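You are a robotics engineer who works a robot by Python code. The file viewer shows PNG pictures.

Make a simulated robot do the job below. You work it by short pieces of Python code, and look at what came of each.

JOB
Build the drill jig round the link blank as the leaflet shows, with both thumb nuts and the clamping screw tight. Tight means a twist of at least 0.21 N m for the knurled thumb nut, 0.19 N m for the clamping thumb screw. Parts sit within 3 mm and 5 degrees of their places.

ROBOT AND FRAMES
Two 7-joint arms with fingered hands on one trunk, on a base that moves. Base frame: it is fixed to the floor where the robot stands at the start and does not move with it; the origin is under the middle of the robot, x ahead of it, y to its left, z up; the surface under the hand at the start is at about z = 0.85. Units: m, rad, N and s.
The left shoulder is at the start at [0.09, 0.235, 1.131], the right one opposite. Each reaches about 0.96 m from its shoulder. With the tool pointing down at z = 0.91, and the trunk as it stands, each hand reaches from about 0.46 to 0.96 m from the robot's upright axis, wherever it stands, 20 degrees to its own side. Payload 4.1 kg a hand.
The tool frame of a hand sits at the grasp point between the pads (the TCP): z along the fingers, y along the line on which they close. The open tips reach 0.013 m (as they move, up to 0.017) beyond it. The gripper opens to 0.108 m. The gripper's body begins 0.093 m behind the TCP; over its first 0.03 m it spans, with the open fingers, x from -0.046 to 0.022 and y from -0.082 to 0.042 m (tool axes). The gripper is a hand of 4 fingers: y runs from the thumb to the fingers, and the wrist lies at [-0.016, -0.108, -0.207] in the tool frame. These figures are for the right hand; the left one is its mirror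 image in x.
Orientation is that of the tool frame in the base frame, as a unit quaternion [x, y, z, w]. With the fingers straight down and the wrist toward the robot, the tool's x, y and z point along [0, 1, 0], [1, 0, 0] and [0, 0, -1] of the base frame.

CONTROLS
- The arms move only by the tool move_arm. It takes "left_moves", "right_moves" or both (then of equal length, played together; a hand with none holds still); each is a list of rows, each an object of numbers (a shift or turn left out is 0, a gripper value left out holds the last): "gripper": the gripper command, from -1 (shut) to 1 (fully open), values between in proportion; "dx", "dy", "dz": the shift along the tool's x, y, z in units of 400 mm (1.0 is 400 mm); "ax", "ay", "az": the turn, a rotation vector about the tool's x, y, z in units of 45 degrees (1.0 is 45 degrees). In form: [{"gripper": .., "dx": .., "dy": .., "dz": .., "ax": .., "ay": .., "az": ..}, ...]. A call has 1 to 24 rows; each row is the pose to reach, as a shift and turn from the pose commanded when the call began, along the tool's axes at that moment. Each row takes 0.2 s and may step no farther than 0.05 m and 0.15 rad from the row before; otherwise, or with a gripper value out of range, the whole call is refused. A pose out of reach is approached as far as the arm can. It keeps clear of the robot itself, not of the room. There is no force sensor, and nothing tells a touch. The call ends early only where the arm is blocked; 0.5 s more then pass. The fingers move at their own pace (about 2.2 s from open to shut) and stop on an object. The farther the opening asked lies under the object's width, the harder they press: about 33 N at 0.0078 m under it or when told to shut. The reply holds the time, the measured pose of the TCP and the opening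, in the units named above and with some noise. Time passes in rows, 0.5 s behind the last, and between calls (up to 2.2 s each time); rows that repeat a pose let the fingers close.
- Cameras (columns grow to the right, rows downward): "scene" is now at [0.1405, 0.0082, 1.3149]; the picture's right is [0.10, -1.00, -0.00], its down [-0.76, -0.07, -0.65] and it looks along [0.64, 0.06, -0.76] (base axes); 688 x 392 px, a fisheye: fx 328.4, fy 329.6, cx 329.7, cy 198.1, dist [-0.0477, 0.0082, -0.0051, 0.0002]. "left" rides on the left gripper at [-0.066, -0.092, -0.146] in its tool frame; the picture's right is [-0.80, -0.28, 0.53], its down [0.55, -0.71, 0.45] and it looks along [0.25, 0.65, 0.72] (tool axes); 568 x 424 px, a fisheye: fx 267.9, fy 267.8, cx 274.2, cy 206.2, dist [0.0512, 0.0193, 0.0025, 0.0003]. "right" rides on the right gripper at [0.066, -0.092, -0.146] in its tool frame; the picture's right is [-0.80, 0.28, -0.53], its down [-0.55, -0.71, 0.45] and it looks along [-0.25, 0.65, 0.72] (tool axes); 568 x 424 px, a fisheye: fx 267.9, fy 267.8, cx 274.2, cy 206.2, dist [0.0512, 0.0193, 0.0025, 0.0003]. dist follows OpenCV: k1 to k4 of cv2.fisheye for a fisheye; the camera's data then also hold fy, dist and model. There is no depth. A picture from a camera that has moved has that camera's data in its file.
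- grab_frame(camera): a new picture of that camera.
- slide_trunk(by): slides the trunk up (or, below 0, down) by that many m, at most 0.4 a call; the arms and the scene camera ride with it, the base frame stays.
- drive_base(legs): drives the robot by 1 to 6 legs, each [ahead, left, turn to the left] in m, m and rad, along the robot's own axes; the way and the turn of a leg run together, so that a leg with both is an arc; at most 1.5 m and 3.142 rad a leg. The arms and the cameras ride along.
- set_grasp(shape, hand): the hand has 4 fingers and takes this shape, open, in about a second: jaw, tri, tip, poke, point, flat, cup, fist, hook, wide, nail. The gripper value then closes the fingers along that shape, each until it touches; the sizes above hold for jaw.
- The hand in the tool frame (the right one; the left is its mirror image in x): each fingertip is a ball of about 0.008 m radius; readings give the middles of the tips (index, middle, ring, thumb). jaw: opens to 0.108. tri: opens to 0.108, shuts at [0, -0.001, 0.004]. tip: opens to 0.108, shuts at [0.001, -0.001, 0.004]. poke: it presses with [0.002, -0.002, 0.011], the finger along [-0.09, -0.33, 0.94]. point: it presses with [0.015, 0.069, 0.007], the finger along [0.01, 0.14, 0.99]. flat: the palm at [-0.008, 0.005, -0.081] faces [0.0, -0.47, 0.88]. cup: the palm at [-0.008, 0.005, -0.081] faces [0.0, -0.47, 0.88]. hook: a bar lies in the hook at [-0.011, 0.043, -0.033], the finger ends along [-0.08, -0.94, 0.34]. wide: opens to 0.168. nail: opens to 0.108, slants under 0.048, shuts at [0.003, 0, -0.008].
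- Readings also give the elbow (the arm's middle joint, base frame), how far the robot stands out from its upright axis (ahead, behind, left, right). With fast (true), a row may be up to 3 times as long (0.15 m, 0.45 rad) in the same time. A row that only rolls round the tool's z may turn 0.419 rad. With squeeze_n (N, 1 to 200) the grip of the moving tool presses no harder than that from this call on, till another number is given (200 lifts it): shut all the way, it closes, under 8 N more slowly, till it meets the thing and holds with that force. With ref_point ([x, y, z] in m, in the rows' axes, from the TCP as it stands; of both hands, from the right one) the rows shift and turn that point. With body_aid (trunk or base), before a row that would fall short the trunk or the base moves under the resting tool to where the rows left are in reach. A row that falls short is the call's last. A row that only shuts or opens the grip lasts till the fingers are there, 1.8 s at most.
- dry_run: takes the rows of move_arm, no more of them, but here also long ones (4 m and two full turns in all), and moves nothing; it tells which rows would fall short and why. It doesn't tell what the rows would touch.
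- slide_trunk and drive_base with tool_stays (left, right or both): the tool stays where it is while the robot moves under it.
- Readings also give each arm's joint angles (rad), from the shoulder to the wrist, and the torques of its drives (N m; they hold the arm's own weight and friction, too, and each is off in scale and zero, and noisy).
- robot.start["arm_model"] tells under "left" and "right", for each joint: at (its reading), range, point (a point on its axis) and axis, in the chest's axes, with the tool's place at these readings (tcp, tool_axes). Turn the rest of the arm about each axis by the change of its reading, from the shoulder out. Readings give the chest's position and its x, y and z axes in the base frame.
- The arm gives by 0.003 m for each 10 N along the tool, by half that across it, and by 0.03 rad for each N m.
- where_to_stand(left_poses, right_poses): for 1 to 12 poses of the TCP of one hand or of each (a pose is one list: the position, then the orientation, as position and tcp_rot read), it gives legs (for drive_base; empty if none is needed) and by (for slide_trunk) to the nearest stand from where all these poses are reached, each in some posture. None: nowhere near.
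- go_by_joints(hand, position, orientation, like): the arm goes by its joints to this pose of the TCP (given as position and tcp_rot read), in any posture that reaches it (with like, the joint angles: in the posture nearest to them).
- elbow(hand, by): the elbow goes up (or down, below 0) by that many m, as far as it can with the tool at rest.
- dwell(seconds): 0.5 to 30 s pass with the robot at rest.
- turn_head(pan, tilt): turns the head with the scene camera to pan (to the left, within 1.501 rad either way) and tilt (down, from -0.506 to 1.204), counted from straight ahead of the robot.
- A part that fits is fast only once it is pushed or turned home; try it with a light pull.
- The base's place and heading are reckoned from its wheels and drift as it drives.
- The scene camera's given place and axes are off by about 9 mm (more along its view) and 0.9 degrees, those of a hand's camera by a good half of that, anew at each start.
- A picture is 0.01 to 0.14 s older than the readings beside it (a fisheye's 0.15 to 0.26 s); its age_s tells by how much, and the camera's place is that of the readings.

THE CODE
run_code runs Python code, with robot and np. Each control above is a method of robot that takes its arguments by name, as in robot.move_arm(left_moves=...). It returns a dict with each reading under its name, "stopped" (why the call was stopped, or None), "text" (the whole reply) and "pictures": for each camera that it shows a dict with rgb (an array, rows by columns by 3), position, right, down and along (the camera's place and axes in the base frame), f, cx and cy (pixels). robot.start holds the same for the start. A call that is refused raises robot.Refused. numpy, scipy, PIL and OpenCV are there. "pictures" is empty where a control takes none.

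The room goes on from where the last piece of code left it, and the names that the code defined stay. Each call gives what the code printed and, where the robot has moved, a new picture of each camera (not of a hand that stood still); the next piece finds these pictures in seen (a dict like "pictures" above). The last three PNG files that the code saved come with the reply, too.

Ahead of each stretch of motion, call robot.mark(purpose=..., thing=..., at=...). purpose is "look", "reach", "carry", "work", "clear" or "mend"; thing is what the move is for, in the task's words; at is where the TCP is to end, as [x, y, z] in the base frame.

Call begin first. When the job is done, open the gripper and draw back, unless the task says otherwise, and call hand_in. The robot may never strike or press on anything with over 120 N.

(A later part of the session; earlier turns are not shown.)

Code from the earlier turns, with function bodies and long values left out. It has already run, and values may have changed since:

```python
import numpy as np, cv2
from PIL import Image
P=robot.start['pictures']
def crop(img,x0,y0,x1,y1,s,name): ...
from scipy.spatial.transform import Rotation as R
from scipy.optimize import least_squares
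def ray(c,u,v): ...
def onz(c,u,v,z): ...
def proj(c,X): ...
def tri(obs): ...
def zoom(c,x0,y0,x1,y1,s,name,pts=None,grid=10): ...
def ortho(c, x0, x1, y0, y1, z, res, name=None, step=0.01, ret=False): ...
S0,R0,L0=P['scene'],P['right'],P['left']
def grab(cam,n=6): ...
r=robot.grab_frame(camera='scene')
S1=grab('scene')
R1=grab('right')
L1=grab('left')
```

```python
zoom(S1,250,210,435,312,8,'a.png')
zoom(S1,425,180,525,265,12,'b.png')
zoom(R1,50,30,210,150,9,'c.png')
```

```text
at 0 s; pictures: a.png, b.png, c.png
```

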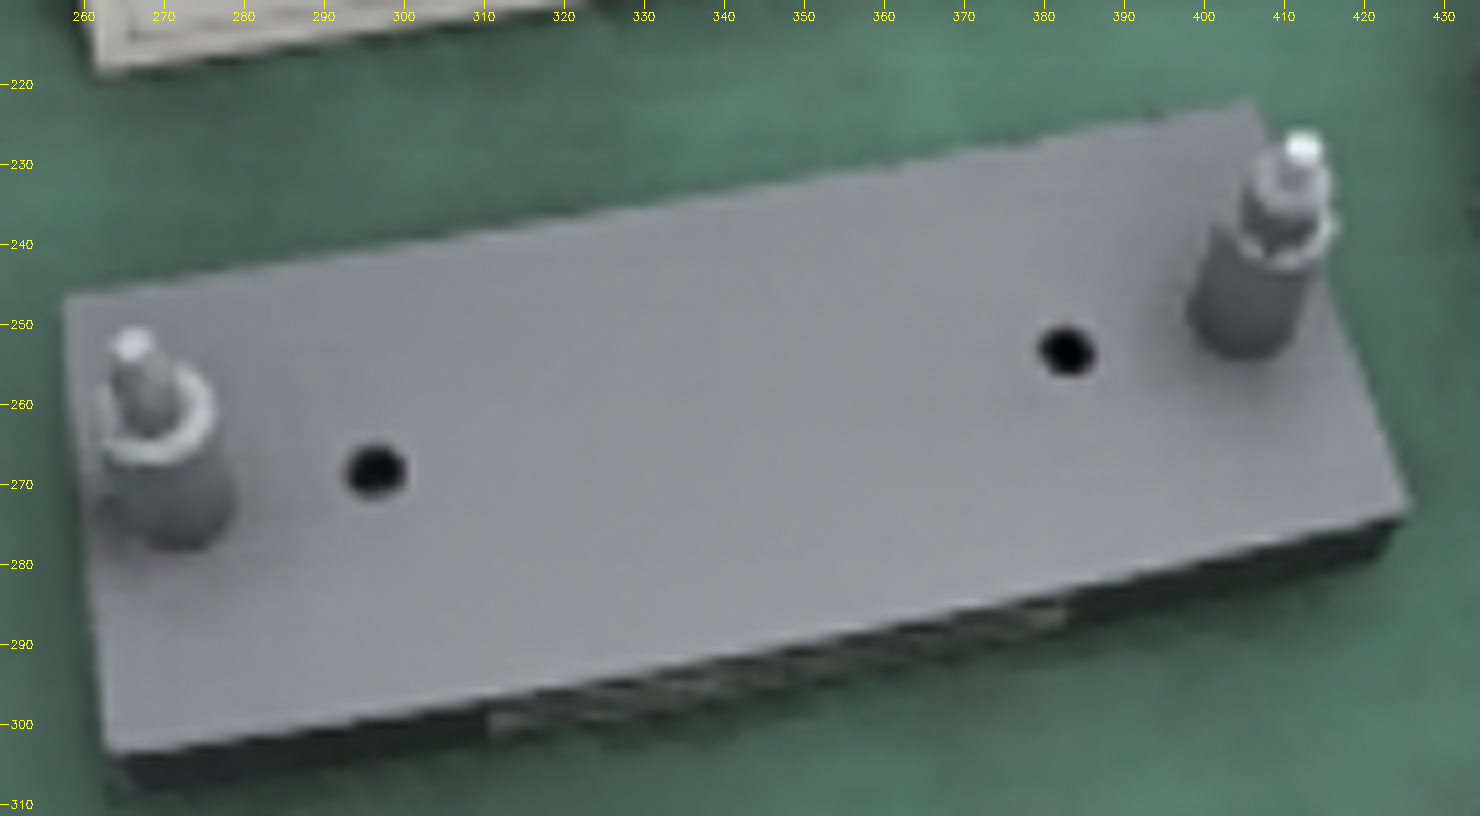

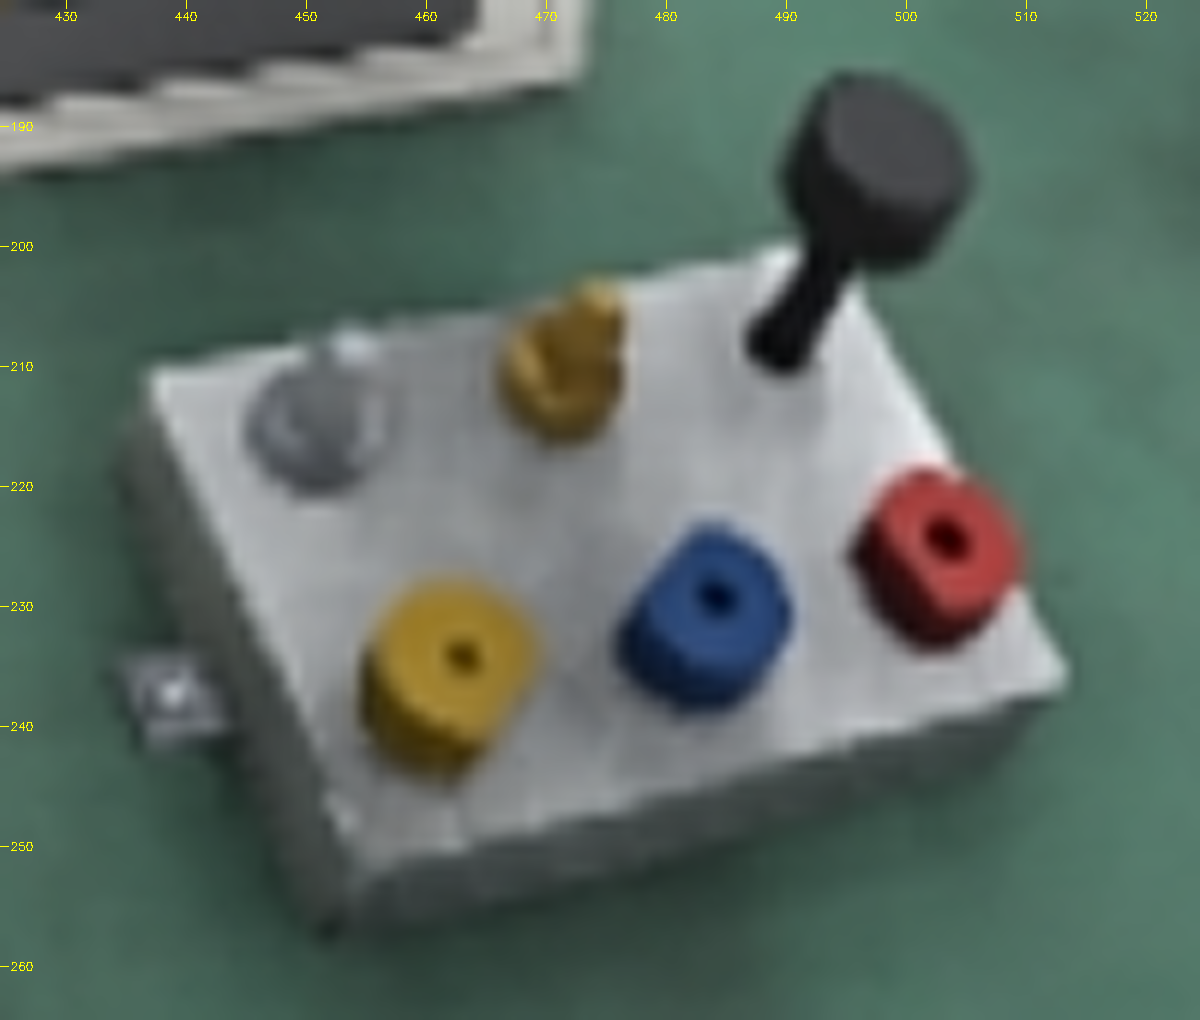

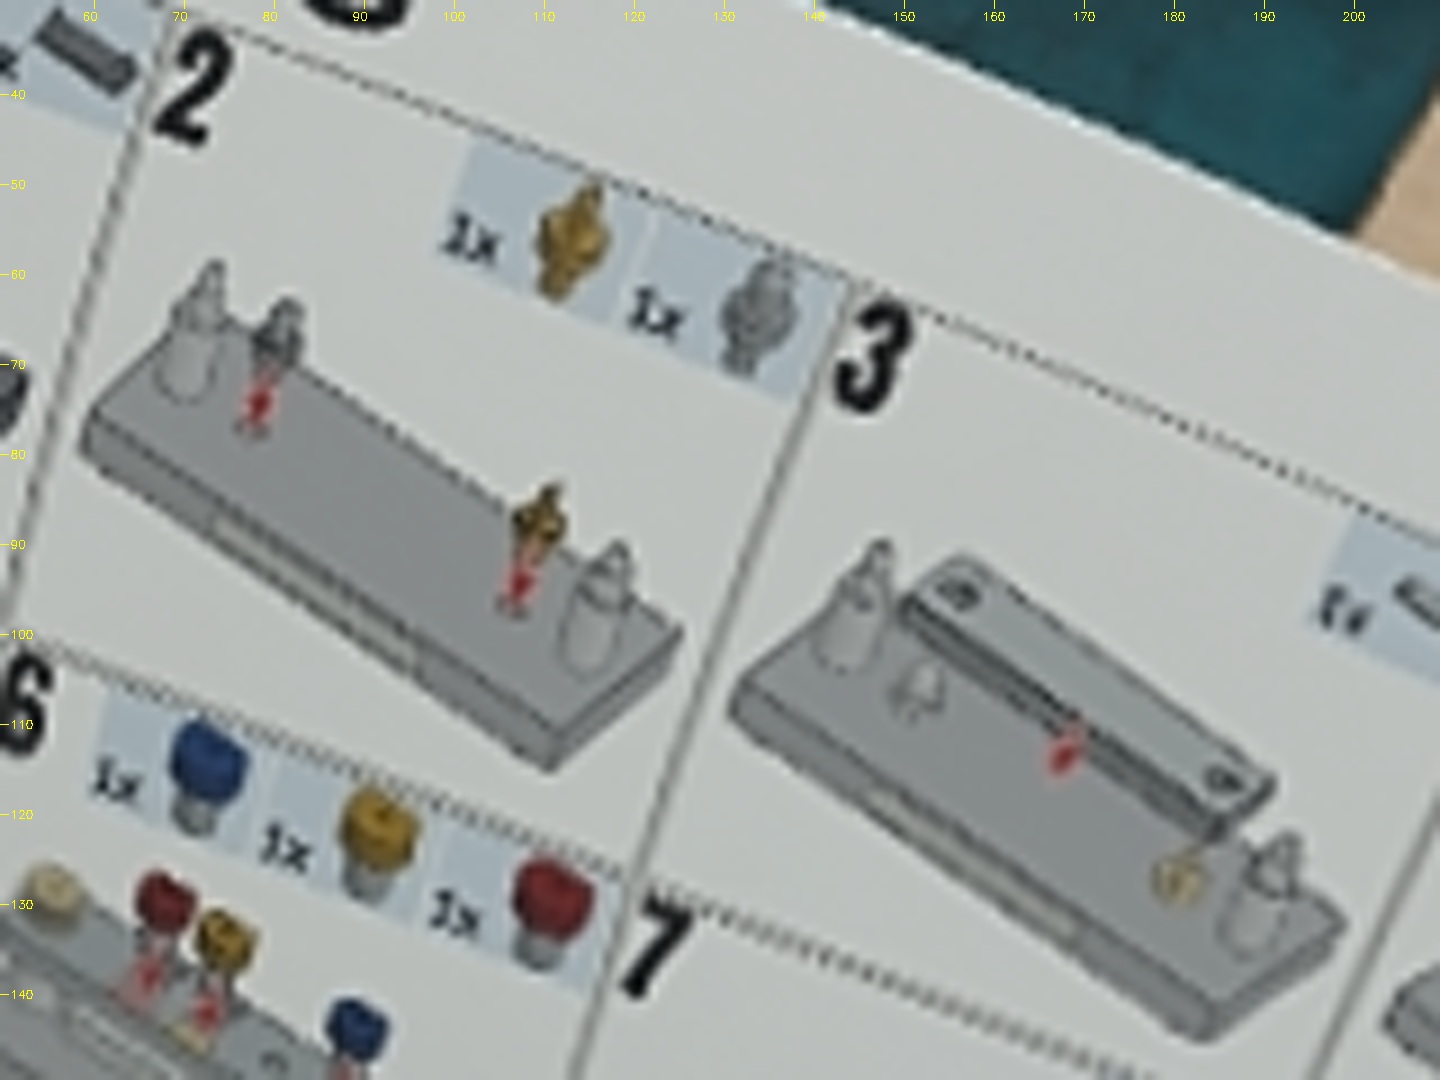

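```python
VIEWS={'S1':('scene',S1),'R1':('right',R1),'L1':('left',L1)}
OBS=[]
def add(v,**k):
    for n,p in k.items(): OBS.append((v,n,float(p[0]),float(p[1]),p[2] if len(p)>2 else 0.4))
add('S1',nutF=(223.25,161.25),nutN=(225.5,234.1),lkL=(166.6,196.0),lkR=(228.75,195.4),lkFL=(163.25,188.1),lkFR=(237.9,187.1),lkNR=(234.5,204.5),lkNL=(158,204.1),lfBL=(261.6,218.9),bpNL=(242.25,127),
 rkFL=(436.7,210.4),rkNL=(454.9,252.2),rkNR=(513.8,236.3),yel=(463.1,234.25),blu=(484.2,229.25),red=(503.5,224.3),pinS=(453.7,208.1),scr=(499.1,191.2),tab=(438.9,237.2),lfBR=(472.8,186.2),
 bFL=(257.4,246.6),bFR=(406.25,221.75),bNR=(425.9,273.6),bNL=(262.9,303.9),hL=(296.5,268.5),hR=(382.9,253.4),stR=(412.4,227.9),stL=(266.1,252.5),lfTL=(237.5,45.1),lfTR=(470.5,36.5,1))
add('L1',nutF=(379.4,313.6),nutN=(475.6,404.4),lkL=(349.5,402.6),lkR=(431.5,353.6),lkFL=(335.1,394.8),lkFR=(431.4,335.4),lkNR=(448.8,360.5),lkNL=(348.2,419.6),lfBL=(493.1,351.9),bpNL=(350.25,250.1),lfTL=(381.75,200.1))
add('R1',rkFL=(142,284.8),rkNL=(128.6,344.3),rkNR=(216.3,358.7),yel=(147.2,331.3),blu=(178.4,337.5),red=(208.1,342.6),pinS=(154.8,297.2),scr=(220.4,308.3),tab=(129.3,313.3),lfBR=(214.5,273.3),bFR=(96,281.7),bNR=(77.8,351.8),hR=(46.5,303.7),stR=(65.8,306.5),lfTR=(305.75,113.25))
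def corr(c,p):
    M=np.stack([c['right'],c['down'],c['along']],1)
    U,_,Vt=np.linalg.svd(M); M=U@Vt
    M2=M@R.from_rotvec(p[3:6]).as_matrix()
    d=dict(c); d['position']=c['position']+M@p[:3]; d['right'],d['down'],d['along']=M2.T
    return d
SAMEZ=[['nutF','nutN'],['lkL','lkR','lkFL','lkFR','lkNR','lkNL'],['lfBL','lfBR'],['lfTL','lfTR'],['rkFL','rkNL','rkNR'],['yel','blu','red'],['bFL','bFR','bNR','bNL','hL','hR'],['stL','stR']]
CAL={k:np.zeros(6) for k in['scene','right','left']}
PT={}
def BA(verbose=True):
    names=sorted({o[1] for o in OBS}); cams=['scene','right','left']
    for n in names:
        if n not in PT:
            o=[o for o in OBS if o[1]==n][0]; PT[n]=onz(VIEWS[o[0]][1],o[2],o[3],0.87)
    x0=np.concatenate([CAL[c] for c in cams]+[PT[n] for n in names])
    def f(x):
        cal={c:x[6*i:6*i+6] for i,c in enumerate(cams)}; pt={n:x[18+3*i:21+3*i] for i,n in enumerate(names)}
        cc={v:corr(c,cal[k]) for v,(k,c) in VIEWS.items()}
        r=[(proj(cc[v],pt[n])-[u,w])/s for v,n,u,w,s in OBS]
        for c in cams:
            k=1 if c=='scene' else 0.55
            r.append(cal[c]/(np.array([.005,.005,.008,.009,.009,.009])*k))
        for g in SAMEZ:
            z=np.array([pt[n][2] for n in g if n in pt]); r.append((z-z.mean())/0.0002)
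        return np.concatenate(r)
    s=least_squares(f,x0,x_scale=0.001); x=s.x
    for i,c in enumerate(cams): CAL[c]=x[6*i:6*i+6]
    for i,n in enumerate(names): PT[n]=x[18+3*i:21+3*i]
    if verbose:
        print('rms',np.sqrt(np.mean(s.fun[:2*len(OBS)]**2)))
        for c in cams: print(c,np.round(CAL[c]*1000,1))
        for n in names: print(n,np.round(PT[n],4))
BA()
np.set_printoptions(suppress=True,precision=4,linewidth=160)
D=lambda a,b:np.linalg.norm(PT[a]-PT[b])
print(D('lkL','lkR'),D('hL','hR'),D('stL','stR'),D('bFL','bFR'),D('bFR','bNR'),D('lkFL','lkFR'),D('lkFR','lkNR'))
```

```text
rms 0.29118863775842374
scene [10.  -4.5  9.1 -8.2  4.7 -3.4]
right [ 0.8 -0.1 -5.9 -1.  -0.9 -0.1]
left [-0.9  3.2  4.5  3.5  1.4  1. ]
bFL [0.4085 0.1384 0.8646]
bFR [ 0.4809 -0.1029  0.8646]
bNL [0.3122 0.11   0.8646]
bNR [ 0.3847 -0.1318  0.8645]
blu [ 0.4687 -0.2445  0.8754]
bpNL [0.7256 0.2574 0.8521]
hL [0.377  0.0693 0.8646]
hR [ 0.4165 -0.0624  0.8646]
lfBL [0.4784 0.1499 0.8435]
lfBR [ 0.6    -0.2591  0.8435]
lfTL [0.6241 0.1924 1.1073]
lfTR [ 0.7466 -0.2165  1.1073]
lkFL [0.5233 0.378  0.8518]
lkFR [0.5415 0.212  0.8517]
lkL [0.5044 0.361  0.8517]
lkNL [0.4815 0.3725 0.8518]
lkNR [0.4994 0.2074 0.8517]
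lkR [0.5192 0.2241 0.8517]
nutF [0.6065 0.2637 0.8547]
nutN [0.4315 0.2037 0.8546]
pinS [ 0.5022 -0.1866  0.8859]
red [ 0.4817 -0.2885  0.8754]
rkFL [ 0.5138 -0.1622  0.8616]
rkNL [ 0.428  -0.187   0.8615]
rkNR [ 0.4661 -0.3149  0.8616]
scr [ 0.5281 -0.2743  0.9121]
stL [0.3656 0.1052 0.9252]
stR [ 0.4265 -0.098   0.9252]
tab [ 0.4695 -0.1672  0.8422]
yel [ 0.4557 -0.2008  0.8754]
0.13774132716390872 0.13743297125457196 0.21211008275678397 0.2519212292949108 0.10038837961910438 0.16698500716993825 0.04243089763447179
at 0 s; pictures: none, as the robot has not moved
```

```python
AM=robot.start['arm_model']
def fk(side,q):
    m=AM[side]; Rm=np.eye(3); t=np.zeros(3); pts=[];axs=[]
    for i in range(7):
        p=Rm@np.array(m['point'][i])+t; a=Rm@np.array(m['axis'][i]); a/=np.linalg.norm(a)
        pts.append(p);axs.append(a)
        Ri=R.from_rotvec(a*(q[i]-m['at'][i])).as_matrix()
        Rm=Ri@Rm; t=Ri@(t-p)+p
    T=np.array(m['tool_axes']).T; U,_,Vt=np.linalg.svd(T); T=U@Vt
    return Rm@np.array(m['tcp'])+t, Rm@T, np.array(pts), np.array(axs)
def Rz(a): return R.from_rotvec([0,0,a]).as_matrix()
R0m=np.array([[0,1,0],[1,0,0],[0,0,-1.]]).T
def down(yaw): return Rz(yaw)@R0m     # yaw = heading of tool y
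def ik(side,p,Rt,q0,stand=(0,0,0,0),it=60,qn=None):
    cp=np.array([stand[0],stand[1],1.1181+stand[3]])+Rz(stand[2])@[0.005,0,0]; Rc=Rz(stand[2])
    p=Rc.T@(p-cp); Rt=Rc.T@Rt
    lo,hi=np.array(AM[side]['range']).T; lo=lo+0.05;hi=hi-0.05
    q=np.array(q0,float)
    for k in range(it):
        x,Rm,pts,axs=fk(side,q)
        e=np.r_[p-x,0.3*R.from_matrix(Rt@Rm.T).as_rotvec()]
        J=np.r_[np.cross(axs,x-pts).T,0.3*axs.T]
        Jp=J.T@np.linalg.inv(J@J.T+1e-4*np.eye(6))
        g=-((q-(lo+hi)/2)/((hi-lo)/2))**5*0.1 if k<it-10 else np.zeros(7)
        dq=Jp@e+(np.eye(7)-Jp@J)@g
        dq*=min(1,0.3/max(np.abs(dq).max(),1e-9)); q=np.clip(q+dq,lo,hi)
    x,Rm,pts,axs=fk(side,q)
    err=np.linalg.norm(np.r_[p-x,0.3*R.from_matrix(Rt@Rm.T).as_rotvec()])
    return q,err,(Rc@pts.T).T+cp
TH=np.arctan2(PT['stR'][0]-PT['stL'][0],PT['stL'][1]-PT['stR'][1]); print(np.degrees(TH))
qL=np.array(AM['left']['at']);qR=np.array(AM['right']['at'])
def yawrange(side,p,stand,yc=0):
    q0=qL if side=='left' else qR
    qc,e,_=ik(side,p,down(yc),q0,stand)
    if e>0.002: return None
    out=[]
    for s in(-1,1):
        q=qc;a=0
        while abs(a)<200:
            q2,e,_=ik(side,p,down(yc+np.radians(a+s*10)),q,stand,it=25)
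            if e>0.002: break
            q=q2;a+=s*10
        out.append(a)
    return out
for stand in[(0,0,0,0),(0,0,0,0.1),(0,0,0,0.2),(-0.1,0,0,0),(-0.1,0,0,0.1),(-0.2,0,0,0.0),(-0.2,0,0,0.1)]:
    print(stand,[ (s,n,yawrange(s,PT[n]+[0,0,0.01],stand,(-0.3 if s=='left' else 0.3))) for s,n in[('left','stL'),('left','stR'),('right','stR'),('right','hL'),('right','red')]])
```

```text
16.67208840182646
(0, 0, 0, 0) [('left', 'stL', None), ('left', 'stR', [-200, 60]), ('right', 'stR', [-200, 40]), ('right', 'hL', [-200, 180]), ('right', 'red', [-200, 10])]
(0, 0, 0, 0.1) [('left', 'stL', None), ('left', 'stR', [-200, 50]), ('right', 'stR', [-200, 50]), ('right', 'hL', [-200, 180]), ('right', 'red', [-200, 20])]
(0, 0, 0, 0.2) [('left', 'stL', None), ('left', 'stR', [-200, 20]), ('right', 'stR', [-200, 120]), ('right', 'hL', [-200, 170]), ('right', 'red', [-200, 60])]
(-0.1, 0, 0, 0) [('left', 'stL', None), ('left', 'stR', [-200, 120]), ('right', 'stR', [-200, 30]), ('right', 'hL', [-200, 50]), ('right', 'red', [-200, 10])]
(-0.1, 0, 0, 0.1) [('left', 'stL', None), ('left', 'stR', [-200, 70]), ('right', 'stR', [-200, 40]), ('right', 'hL', [-200, 160]), ('right', 'red', [-200, 10])]
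(-0.2, 0, 0, 0.0) [('left', 'stL', [-200, 90]), ('left', 'stR', [-150, 120]), ('right', 'stR', [-200, 20]), ('right', 'hL', [-200, 40]), ('right', 'red', [-170, 0])]
(-0.2, 0, 0, 0.1) [('left', 'stL', [-200, 80]), ('left', 'stR', [-150, 120]), ('right', 'stR', [-200, 20]), ('right', 'hL', [-200, 40]), ('right', 'red', [-190, 0])]
at 0 s; pictures: none, as the robot has not moved
```

```python
def sweep(side,p,stand,yaws,q0=None,show=True):
    q=(qL if side=='left' else qR) if q0 is None else q0
    for y in yaws:
        q,e,pts=ik(side,np.array(p),down(np.radians(y)),q,stand,it=60)
        if show: print(side,y,np.round(q,2),'err %.4f'%e,'elb',np.round(pts[3],2),'wr',np.round(pts[5],2))
    return q
st=(-0.15,0,0,0.05)
sweep('right',PT['pinS'],st,[0,20,40,60,80,100]);print()
sweep('right',PT['pinS'],st,[0,-20,-40,-60,-80,-100]);print()
sweep('right',PT['hL'],st,[0,20,40,60,80,100,120]);print()
sweep('left',PT['stL'],st,[-120,-90,-60,-30,0,30,60,90]);print()
sweep('left',PT['stR'],st,[-120,-90,-60,-30,0,30,60,90]);print()
for n in ['yel','blu','red']:
    pass
c=corr(R1,CAL['right'])
ortho(c,0.42,0.55,-0.33,-0.15,0.8754,0.00015,'a.png')
c=corr(L1,CAL['left'])
ortho(c,0.70,0.87,0.0,0.29,0.852,0.0002,'b.png')
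```

```text
right 0 [ 1.28  1.04 -1.31  1.76 -2.19  1.1  -1.97] err 0.0000 elb [ 0.24 -0.48  1.18] wr [ 0.39 -0.2   1.09]
right 20 [ 1.42  1.1  -1.57  1.7  -1.95  0.73 -2.36] err 0.0000 elb [ 0.23 -0.49  1.22] wr [ 0.41 -0.24  1.09]
right 40 [ 1.27  1.12 -1.43  1.59 -1.58  0.65 -2.95] err 0.0439 elb [ 0.22 -0.5   1.18] wr [ 0.43 -0.27  1.09]
right 60 [ 0.91  0.92 -0.8   1.4  -1.56  1.07 -2.95] err 0.2321 elb [ 0.21 -0.49  1.07] wr [ 0.47 -0.29  1.1 ]
right 80 [ 0.91  0.73 -0.6   1.15 -1.55  1.38 -2.95] err 0.3753 elb [ 0.24 -0.43  1.03] wr [ 0.53 -0.29  1.1 ]
right 100 [ 1.05  0.59 -0.59  0.8  -1.54  1.6  -2.95] err 0.5122 elb [ 0.27 -0.37  1.05] wr [ 0.59 -0.28  1.09]

right 0 [ 1.28  1.04 -1.31  1.76 -2.19  1.1  -1.97] err 0.0000 elb [ 0.24 -0.48  1.18] wr [ 0.39 -0.2   1.09]
right -20 [ 1.5   0.96 -1.57  1.74 -2.17  1.24 -1.51] err 0.0000 elb [ 0.26 -0.44  1.23] wr [ 0.39 -0.16  1.09]
right -40 [ 1.63  0.84 -1.74  1.65 -2.04  1.35 -1.17] err 0.0000 elb [ 0.29 -0.39  1.26] wr [ 0.41 -0.13  1.09]
right -60 [ 1.69  0.74 -1.84  1.52 -1.85  1.45 -0.93] err 0.0000 elb [ 0.3  -0.35  1.26] wr [ 0.43 -0.1   1.09]
right -80 [ 1.7   0.65 -1.9   1.35 -1.66  1.55 -0.74] err 0.0000 elb [ 0.31 -0.32  1.26] wr [ 0.47 -0.08  1.09]
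right -100 [ 1.69  0.59 -1.94  1.18 -1.47  1.64 -0.57] err 0.0000 elb [ 0.32 -0.3   1.25] wr [ 0.51 -0.08  1.09]

right 0 [ 1.69  0.41 -1.67  1.81 -2.17  1.32 -1.23] err 0.0000 elb [ 0.32 -0.23  1.24] wr [0.27 0.05 1.07]
right 20 [ 1.69  0.5  -1.7   1.86 -2.23  1.07 -1.5 ] err 0.0000 elb [ 0.32 -0.26  1.25] wr [0.28 0.02 1.07]
right 40 [ 1.64  0.59 -1.69  1.84 -2.18  0.82 -1.91] err 0.0000 elb [ 0.32 -0.3   1.24] wr [ 0.3  -0.01  1.07]
right 60 [ 1.76  0.59 -1.91  1.75 -1.88  0.4  -2.39] err 0.0000 elb [ 0.31 -0.29  1.28] wr [ 0.34 -0.03  1.07]
right 80 [ 1.31  0.64 -1.4   1.62 -1.57  0.75 -2.95] err 0.1266 elb [ 0.3  -0.36  1.13] wr [ 0.38 -0.04  1.07]
right 100 [ 1.07  0.47 -0.99  1.42 -1.56  1.18 -2.95] err 0.2941 elb [ 0.28 -0.32  1.03] wr [ 0.43 -0.02  1.08]
right 120 [ 1.07  0.29 -0.85  1.16 -1.55  1.46 -2.95] err 0.4245 elb [ 0.29 -0.26  1.02] wr [0.47 0.01 1.08]

left -120 [ 1.03  0.9  -0.86  1.99  1.9  -1.38 -0.88] err 0.0000 elb [0.23 0.47 1.09] wr [0.43 0.19 1.13]
left -90 [ 0.99  1.02 -0.93  2.19  1.61 -1.09 -0.3 ] err 0.0000 elb [0.2  0.51 1.1 ] wr [0.38 0.21 1.13]
left -60 [ 0.93  1.06 -1.    2.36  1.1  -1.06  0.44] err 0.0000 elb [0.19 0.52 1.09] wr [0.33 0.21 1.13]
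left -30 [ 0.97  1.01 -1.14  2.45  0.71 -1.31  1.13] err 0.0000 elb [0.2  0.5  1.09] wr [0.28 0.17 1.13]
left 0 [ 1.22  0.95 -1.43  2.46  0.65 -1.6   1.82] err 0.0068 elb [0.25 0.46 1.14] wr [0.26 0.12 1.13]
left 30 [ 1.57  0.82 -1.71  2.43  0.97 -1.71  2.5 ] err 0.0000 elb [0.29 0.39 1.24] wr [0.26 0.07 1.13]
left 60 [ 1.79  0.69 -1.82  2.29  1.41 -1.66  2.95] err 0.0087 elb [0.3  0.32 1.3 ] wr [0.3  0.02 1.13]
left 90 [ 2.39  0.18 -2.43  2.03  2.26 -0.91  2.95] err 0.0009 elb [0.21 0.09 1.43] wr [ 0.35 -0.    1.13]

left -120 [ 1.27  0.41 -0.99  1.53  1.78 -1.34 -0.82] err 0.0000 elb [0.31 0.28 1.1 ] wr [ 0.49 -0.01  1.13]
left -90 [ 1.25  0.53 -1.11  1.79  1.46 -1.06 -0.15] err 0.0000 elb [0.31 0.32 1.1 ] wr [0.44 0.01 1.13]
left -60 [ 1.24  0.56 -1.22  1.95  0.99 -1.08  0.63] err 0.0000 elb [0.3  0.33 1.1 ] wr [0.39 0.   1.13]
left -30 [ 1.32  0.52 -1.35  2.    0.74 -1.32  1.31] err 0.0000 elb [0.31 0.31 1.12] wr [ 0.34 -0.03  1.13]
left 0 [ 1.53  0.44 -1.55  1.97  0.85 -1.52  1.94] err 0.0000 elb [0.33 0.26 1.18] wr [ 0.32 -0.08  1.13]
left 30 [ 1.78  0.31 -1.71  1.85  1.22 -1.58  2.47] err 0.0000 elb [0.32 0.18 1.26] wr [ 0.32 -0.14  1.13]
left 60 [ 1.99  0.14 -1.87  1.61  1.71 -1.51  2.78] err 0.0000 elb [0.29 0.1  1.31] wr [ 0.36 -0.18  1.13]
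left 90 [ 2.07 -0.01 -2.01  1.29  2.18 -1.54  2.95] err 0.0000 elb [0.26 0.04 1.31] wr [ 0.41 -0.21  1.13]
at 0 s; pictures: a.png, b.png
```

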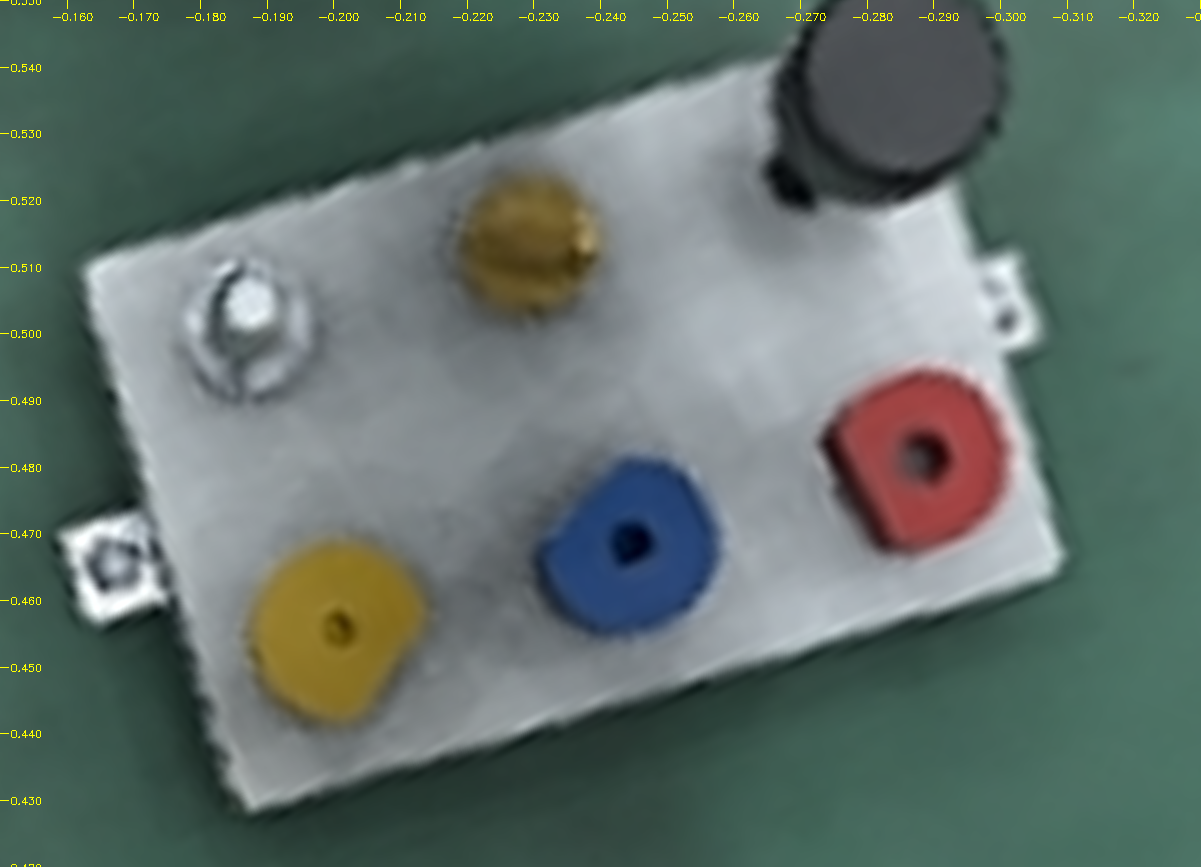

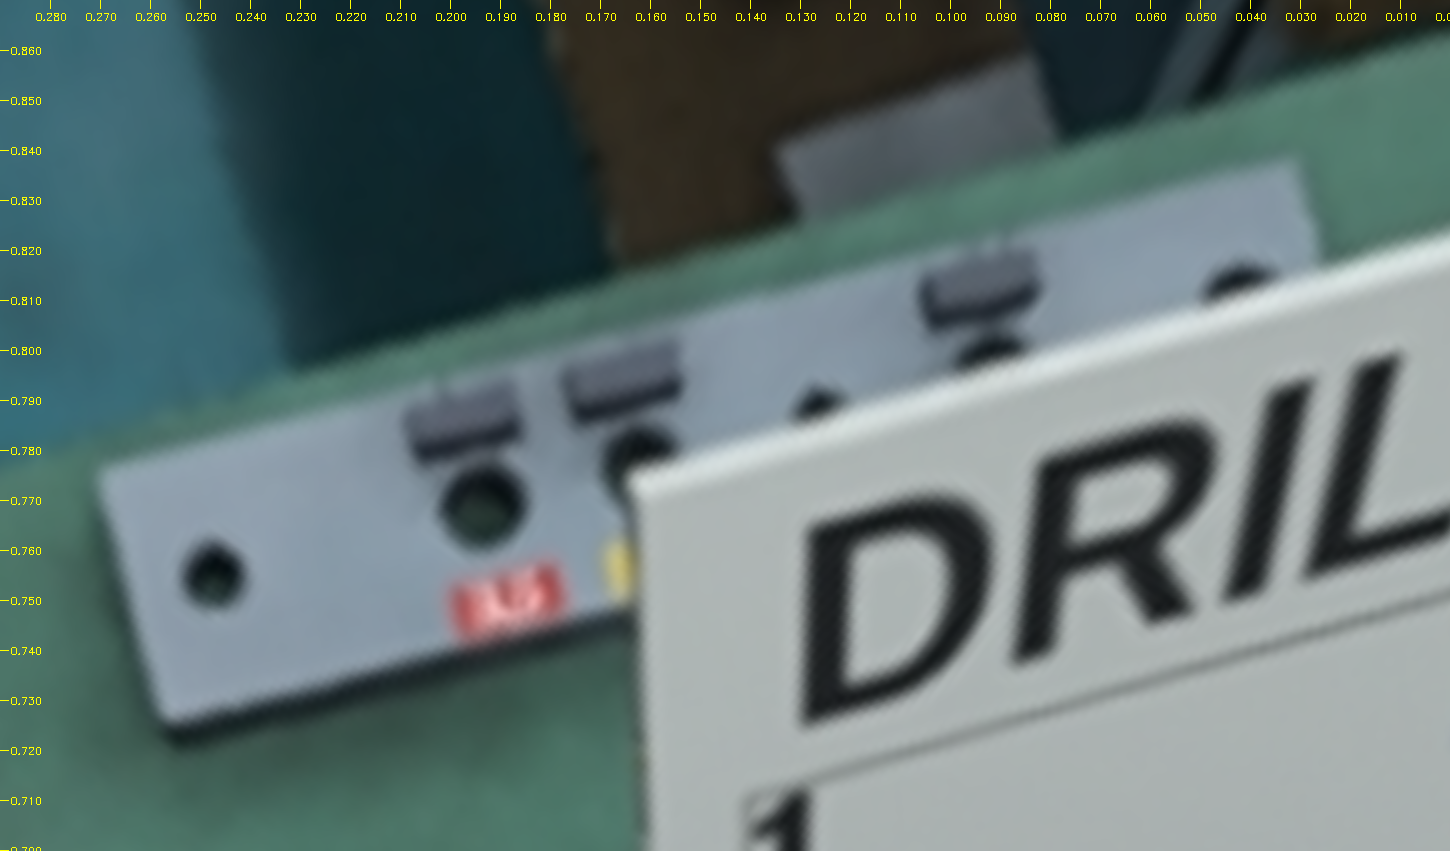

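```python
U=np.array([np.cos(TH),np.sin(TH),0]);V=np.array([-np.sin(TH),np.cos(TH),0]);Z=np.array([0,0,1.])
JC=(PT['stL']+PT['stR'])/2
qRn=np.array([1.2,1.05,-1.1,1.9,1.0,-1.2,1.2])
def margin(side,q):
    lo,hi=np.array(AM[side]['range']).T; return np.min(np.minimum(q-lo,hi-q))
def jig(v,z): p=JC+V*v; p[2]=z; return p
tasks=[('right',PT['pinS'],17),('right',jig(.069,.885),17),('right',jig(-.069,.885),17),('right',PT['blu'],45),('right',PT['red'],115),('right',jig(.05,.93),17),('right',PT['scr'],17),
 ('right',jig(-.02,.95),0),('right',jig(-.02,.95),130),('right',jig(-.105,.93),0),('right',jig(-.105,.93),130),
 ('left',PT['yel'],-123),('left',jig(.02,.93),17),('left',(PT['lkL']+PT['lkR'])/2,6),('left',PT['nutF'],-30),('left',PT['nutN'],-30),('left',jig(.105,.93),20),('left',jig(.105,.93),-120),('left',jig(-.105,.93),20),('left',jig(-.105,.93),-120),('left',jig(0,1.0),17)]
for st in[(-0.15,0,0,0.05),(-0.2,0,0,0.0),(-0.2,-0.05,0,0.05),(-0.17,-0.1,0.15,0.05),(-0.15,-0.17,0.29,0.05),(-0.17,-0.17,0.29,0.0),(-0.2,-0.1,0.29,0.0)]:
    o=[]
    for s,p,y in tasks:
        q,e,_=ik(s,p,down(np.radians(y)),qL if s=='left' else qRn,st,it=80)
        o.append('%.2f'%margin(s,q) if e<0.002 else '----')
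    print(st,' '.join(o))
sweep('right',PT['pinS'],(-0.17,-0.1,0.15,0.05),[17,45,70,100,130,17,0,-20,-40],qRn)
```

```text
(-0.15, 0, 0, 0.05) 0.47 0.35 0.27 0.47 0.51 0.29 0.56 0.23 0.62 0.22 0.56 0.47 0.24 0.55 0.98 0.32 0.06 0.52 0.44 0.68 0.26
(-0.2, 0, 0, 0.0) 0.61 0.44 0.38 0.62 0.38 0.40 0.72 0.36 0.50 0.35 0.44 0.25 0.36 0.67 0.94 0.43 0.18 0.57 0.49 0.58 0.41
(-0.2, -0.05, 0, 0.05) 0.66 0.59 0.48 0.63 0.47 0.53 0.73 0.47 0.56 0.43 0.51 0.47 0.31 0.75 1.00 0.49 0.16 0.58 0.44 0.60 0.33
(-0.17, -0.1, 0.15, 0.05) 0.46 0.50 0.34 0.41 0.62 0.43 0.49 0.35 0.67 0.28 0.63 0.44 0.29 0.81 0.99 0.54 0.16 0.55 0.46 0.59 0.29
(-0.15, -0.17, 0.29, 0.05) 0.35 0.49 0.29 0.27 0.73 0.44 0.34 0.34 0.75 0.23 0.70 0.43 0.29 0.92 0.80 0.65 0.20 0.48 0.48 0.55 0.28
(-0.17, -0.17, 0.29, 0.0) 0.36 0.52 0.30 0.28 0.67 0.46 0.37 0.37 0.67 0.26 0.64 0.40 0.33 0.88 0.64 0.68 0.23 0.42 0.53 0.48 0.35
(-0.2, -0.1, 0.29, 0.0) 0.41 0.41 0.26 0.37 0.56 0.36 0.46 0.29 0.61 0.23 0.57 ---- 0.48 0.85 0.45 0.72 0.34 0.44 0.55 0.46 0.52
right 17 [ 1.04  1.03 -1.24  2.05  0.69 -1.17  1.25] err 0.0000 elb [ 0.26 -0.54  1.11] wr [ 0.4  -0.23  1.09]
right 45 [ 1.07  1.1  -1.24  1.99  1.   -0.85  0.65] err 0.0000 elb [ 0.25 -0.56  1.13] wr [ 0.44 -0.27  1.09]
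right 70 [ 1.12  1.09 -1.21  1.86  1.51 -0.8  -0.1 ] err 0.0000 elb [ 0.26 -0.55  1.14] wr [ 0.48 -0.29  1.09]
right 100 [ 1.08  0.95 -0.99  1.61  1.87 -1.16 -0.86] err 0.0000 elb [ 0.28 -0.52  1.11] wr [ 0.54 -0.29  1.09]
right 130 [ 1.18  0.81 -1.01  1.35  2.01 -1.51 -1.4 ] err 0.0000 elb [ 0.31 -0.46  1.12] wr [ 0.58 -0.26  1.09]
right 17 [ 0.99  1.01 -1.17  2.05  0.69 -1.2   1.22] err 0.0000 elb [ 0.26 -0.54  1.09] wr [ 0.4  -0.23  1.09]
right 0 [ 1.07  0.97 -1.27  2.06  0.65 -1.39  1.55] err 0.0000 elb [ 0.27 -0.52  1.11] wr [ 0.39 -0.2   1.09]
right -20 [ 1.22  0.92 -1.43  2.03  0.74 -1.57  1.95] err 0.0000 elb [ 0.3  -0.49  1.14] wr [ 0.39 -0.16  1.09]
right -40 [ 1.4   0.85 -1.6   1.97  0.96 -1.66  2.33] err 0.0000 elb [ 0.32 -0.45  1.18] wr [ 0.41 -0.13  1.09]
at 0 s; pictures: none, as the robot has not moved
```

```python
robot.mark(purpose='reach',thing='round locating pin',at=[0.31,-0.27,1.18])
r=robot.drive_base(legs=[[-0.2,-0.04,0]]); print(r['text'])
r=robot.slide_trunk(by=0.05); print(r['text'])
LAST=r
```

```text
time_s: 2.0
left_position: [0.4151, 0.2339, 1.1328]
left_tcp_rot: [0.707, 0.707, 0.001, 0.0]
left_finger_gap: 0.1077
left_shape: jaw
left_fingertips: [[-0.0099, 0.061, 0.0047], [0.0102, 0.0622, 0.0044], [0.0291, 0.0615, 0.0002], [0.0065, -0.0609, 0.0014]]
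left_joint angles: [1.161, 1.105, -0.463, 2.108, 1.216, -1.845, 1.026]
left_joint torques: [18.01, 8.57, 5.96, 0.71, -0.89, 0.68, -0.18]
left_elbow: [0.1565, 0.4761, 1.1319]
right_position: [0.3124, -0.2689, 1.1319]
right_tcp_rot: [0.707, 0.707, 0.0, 0.0]
right_finger_gap: 0.1078
right_shape: jaw
right_fingertips: [[0.0093, 0.0609, 0.0047], [-0.0101, 0.0618, 0.0037], [-0.0282, 0.0622, 0.0002], [-0.0059, -0.061, 0.002]]
right_joint angles: [1.339, 1.278, -0.55, 2.046, -1.728, 1.778, -2.149]
right_joint torques: [14.45, 5.48, 6.91, -2.15, -0.17, -0.27, 0.08]
right_elbow: [0.1196, -0.5758, 1.2024]
trunk travel left (down, up): [-0.625, 0.315]
robot x, y, heading: [-0.1992, -0.0413, -0.003]
stands out: [0.697, 0.289, 0.595, 0.616]
chest position: [-0.1961, -0.0385, 1.1177]
chest axes: [[1.0, 0.0002, -0.0027], [-0.0002, 1.0, 0.0002], [0.0027, -0.0002, 1.0]]
head pan, tilt: [0.096, 0.864]
time_s: 3.2
left_position: [0.4168, 0.2345, 1.1808]
left_tcp_rot: [0.707, 0.707, -0.001, -0.001]
left_finger_gap: 0.1077
left_shape: jaw
left_fingertips: [[-0.0099, 0.061, 0.0047], [0.0102, 0.0622, 0.0044], [0.0291, 0.0615, 0.0002], [0.0065, -0.0609, 0.0014]]
left_joint angles: [1.154, 1.101, -0.459, 2.112, 1.213, -1.847, 1.026]
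left_joint torques: [18.56, 10.0, 6.26, 0.9, -0.73, 0.51, -0.1]
left_elbow: [0.1544, 0.4793, 1.1802]
right_position: [0.314, -0.2667, 1.181]
right_tcp_rot: [0.707, 0.708, 0.0, -0.001]
right_finger_gap: 0.1078
right_shape: jaw
right_fingertips: [[0.0093, 0.0609, 0.0047], [-0.0101, 0.0618, 0.0037], [-0.0282, 0.0622, 0.0002], [-0.0059, -0.061, 0.002]]
right_joint angles: [1.33, 1.274, -0.545, 2.049, -1.733, 1.782, -2.147]
right_joint torques: [15.21, 6.21, 7.27, -1.78, 0.07, -0.07, 0.02]
right_elbow: [0.1216, -0.5755, 1.2486]
trunk travel left (down, up): [-0.675, 0.265]
robot x, y, heading: [-0.199, -0.0413, -0.003]
stands out: [0.699, 0.289, 0.595, 0.616]
chest position: [-0.1949, -0.0386, 1.171]
chest axes: [[1.0, 0.0002, -0.004], [-0.0002, 1.0, 0.0], [0.004, 0.0, 1.0]]
head pan, tilt: [0.096, 0.864]
at 3 s; pictures: scene, right, left
```

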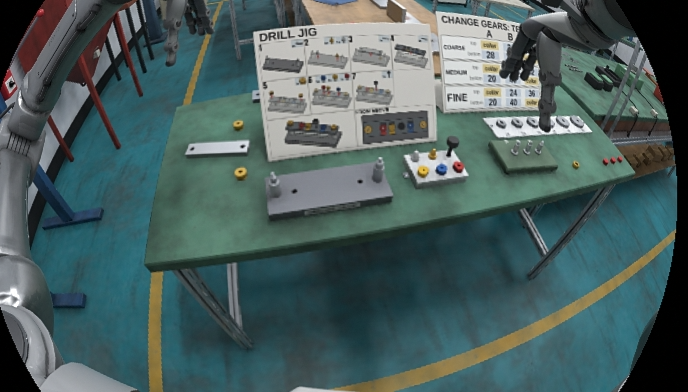

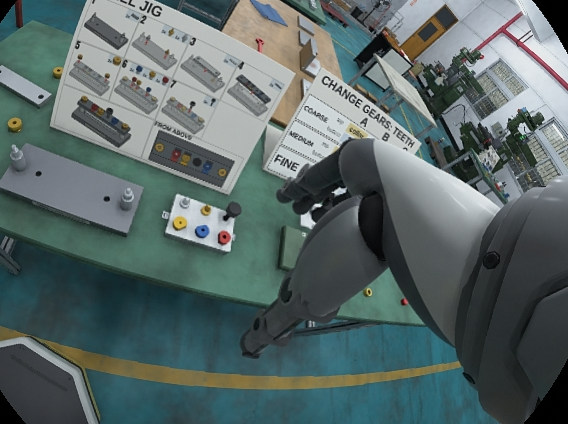

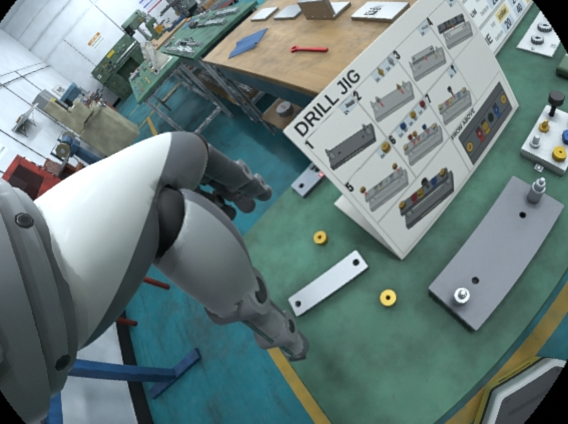

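```python
S2=grab('scene');R2=grab('right');L2=grab('left')
for k,c in[('scene',S2),('right',R2),('left',L2)]: print(k,c['position'],seen[k]['position'],c['spread'])
def showpred(k,c,box,s,name,names=None):
    cc=corr(c,CAL[k]); zoom(c,*box,s,name,pts=[proj(cc,PT[n]) for n in (names or PT)])
showpred('scene',S2,(255,125,480,225),7,'a.png')
showpred('right',R2,(0,110,250,260),6,'b.png')
showpred('left',L2,(410,80,568,340),5,'c.png')
```

```text
scene [-0.0584 -0.0302  1.3669] [-0.0584 -0.0302  1.3669] [0. 0. 0.]
right [ 0.2226 -0.2041  1.3257] [ 0.2226 -0.2041  1.3257] [0. 0. 0.]
left [0.3265 0.169  1.3277] [0.3265 0.169  1.3277] [0. 0. 0.]
at 3 s; pictures: a.png, b.png, c.png
```

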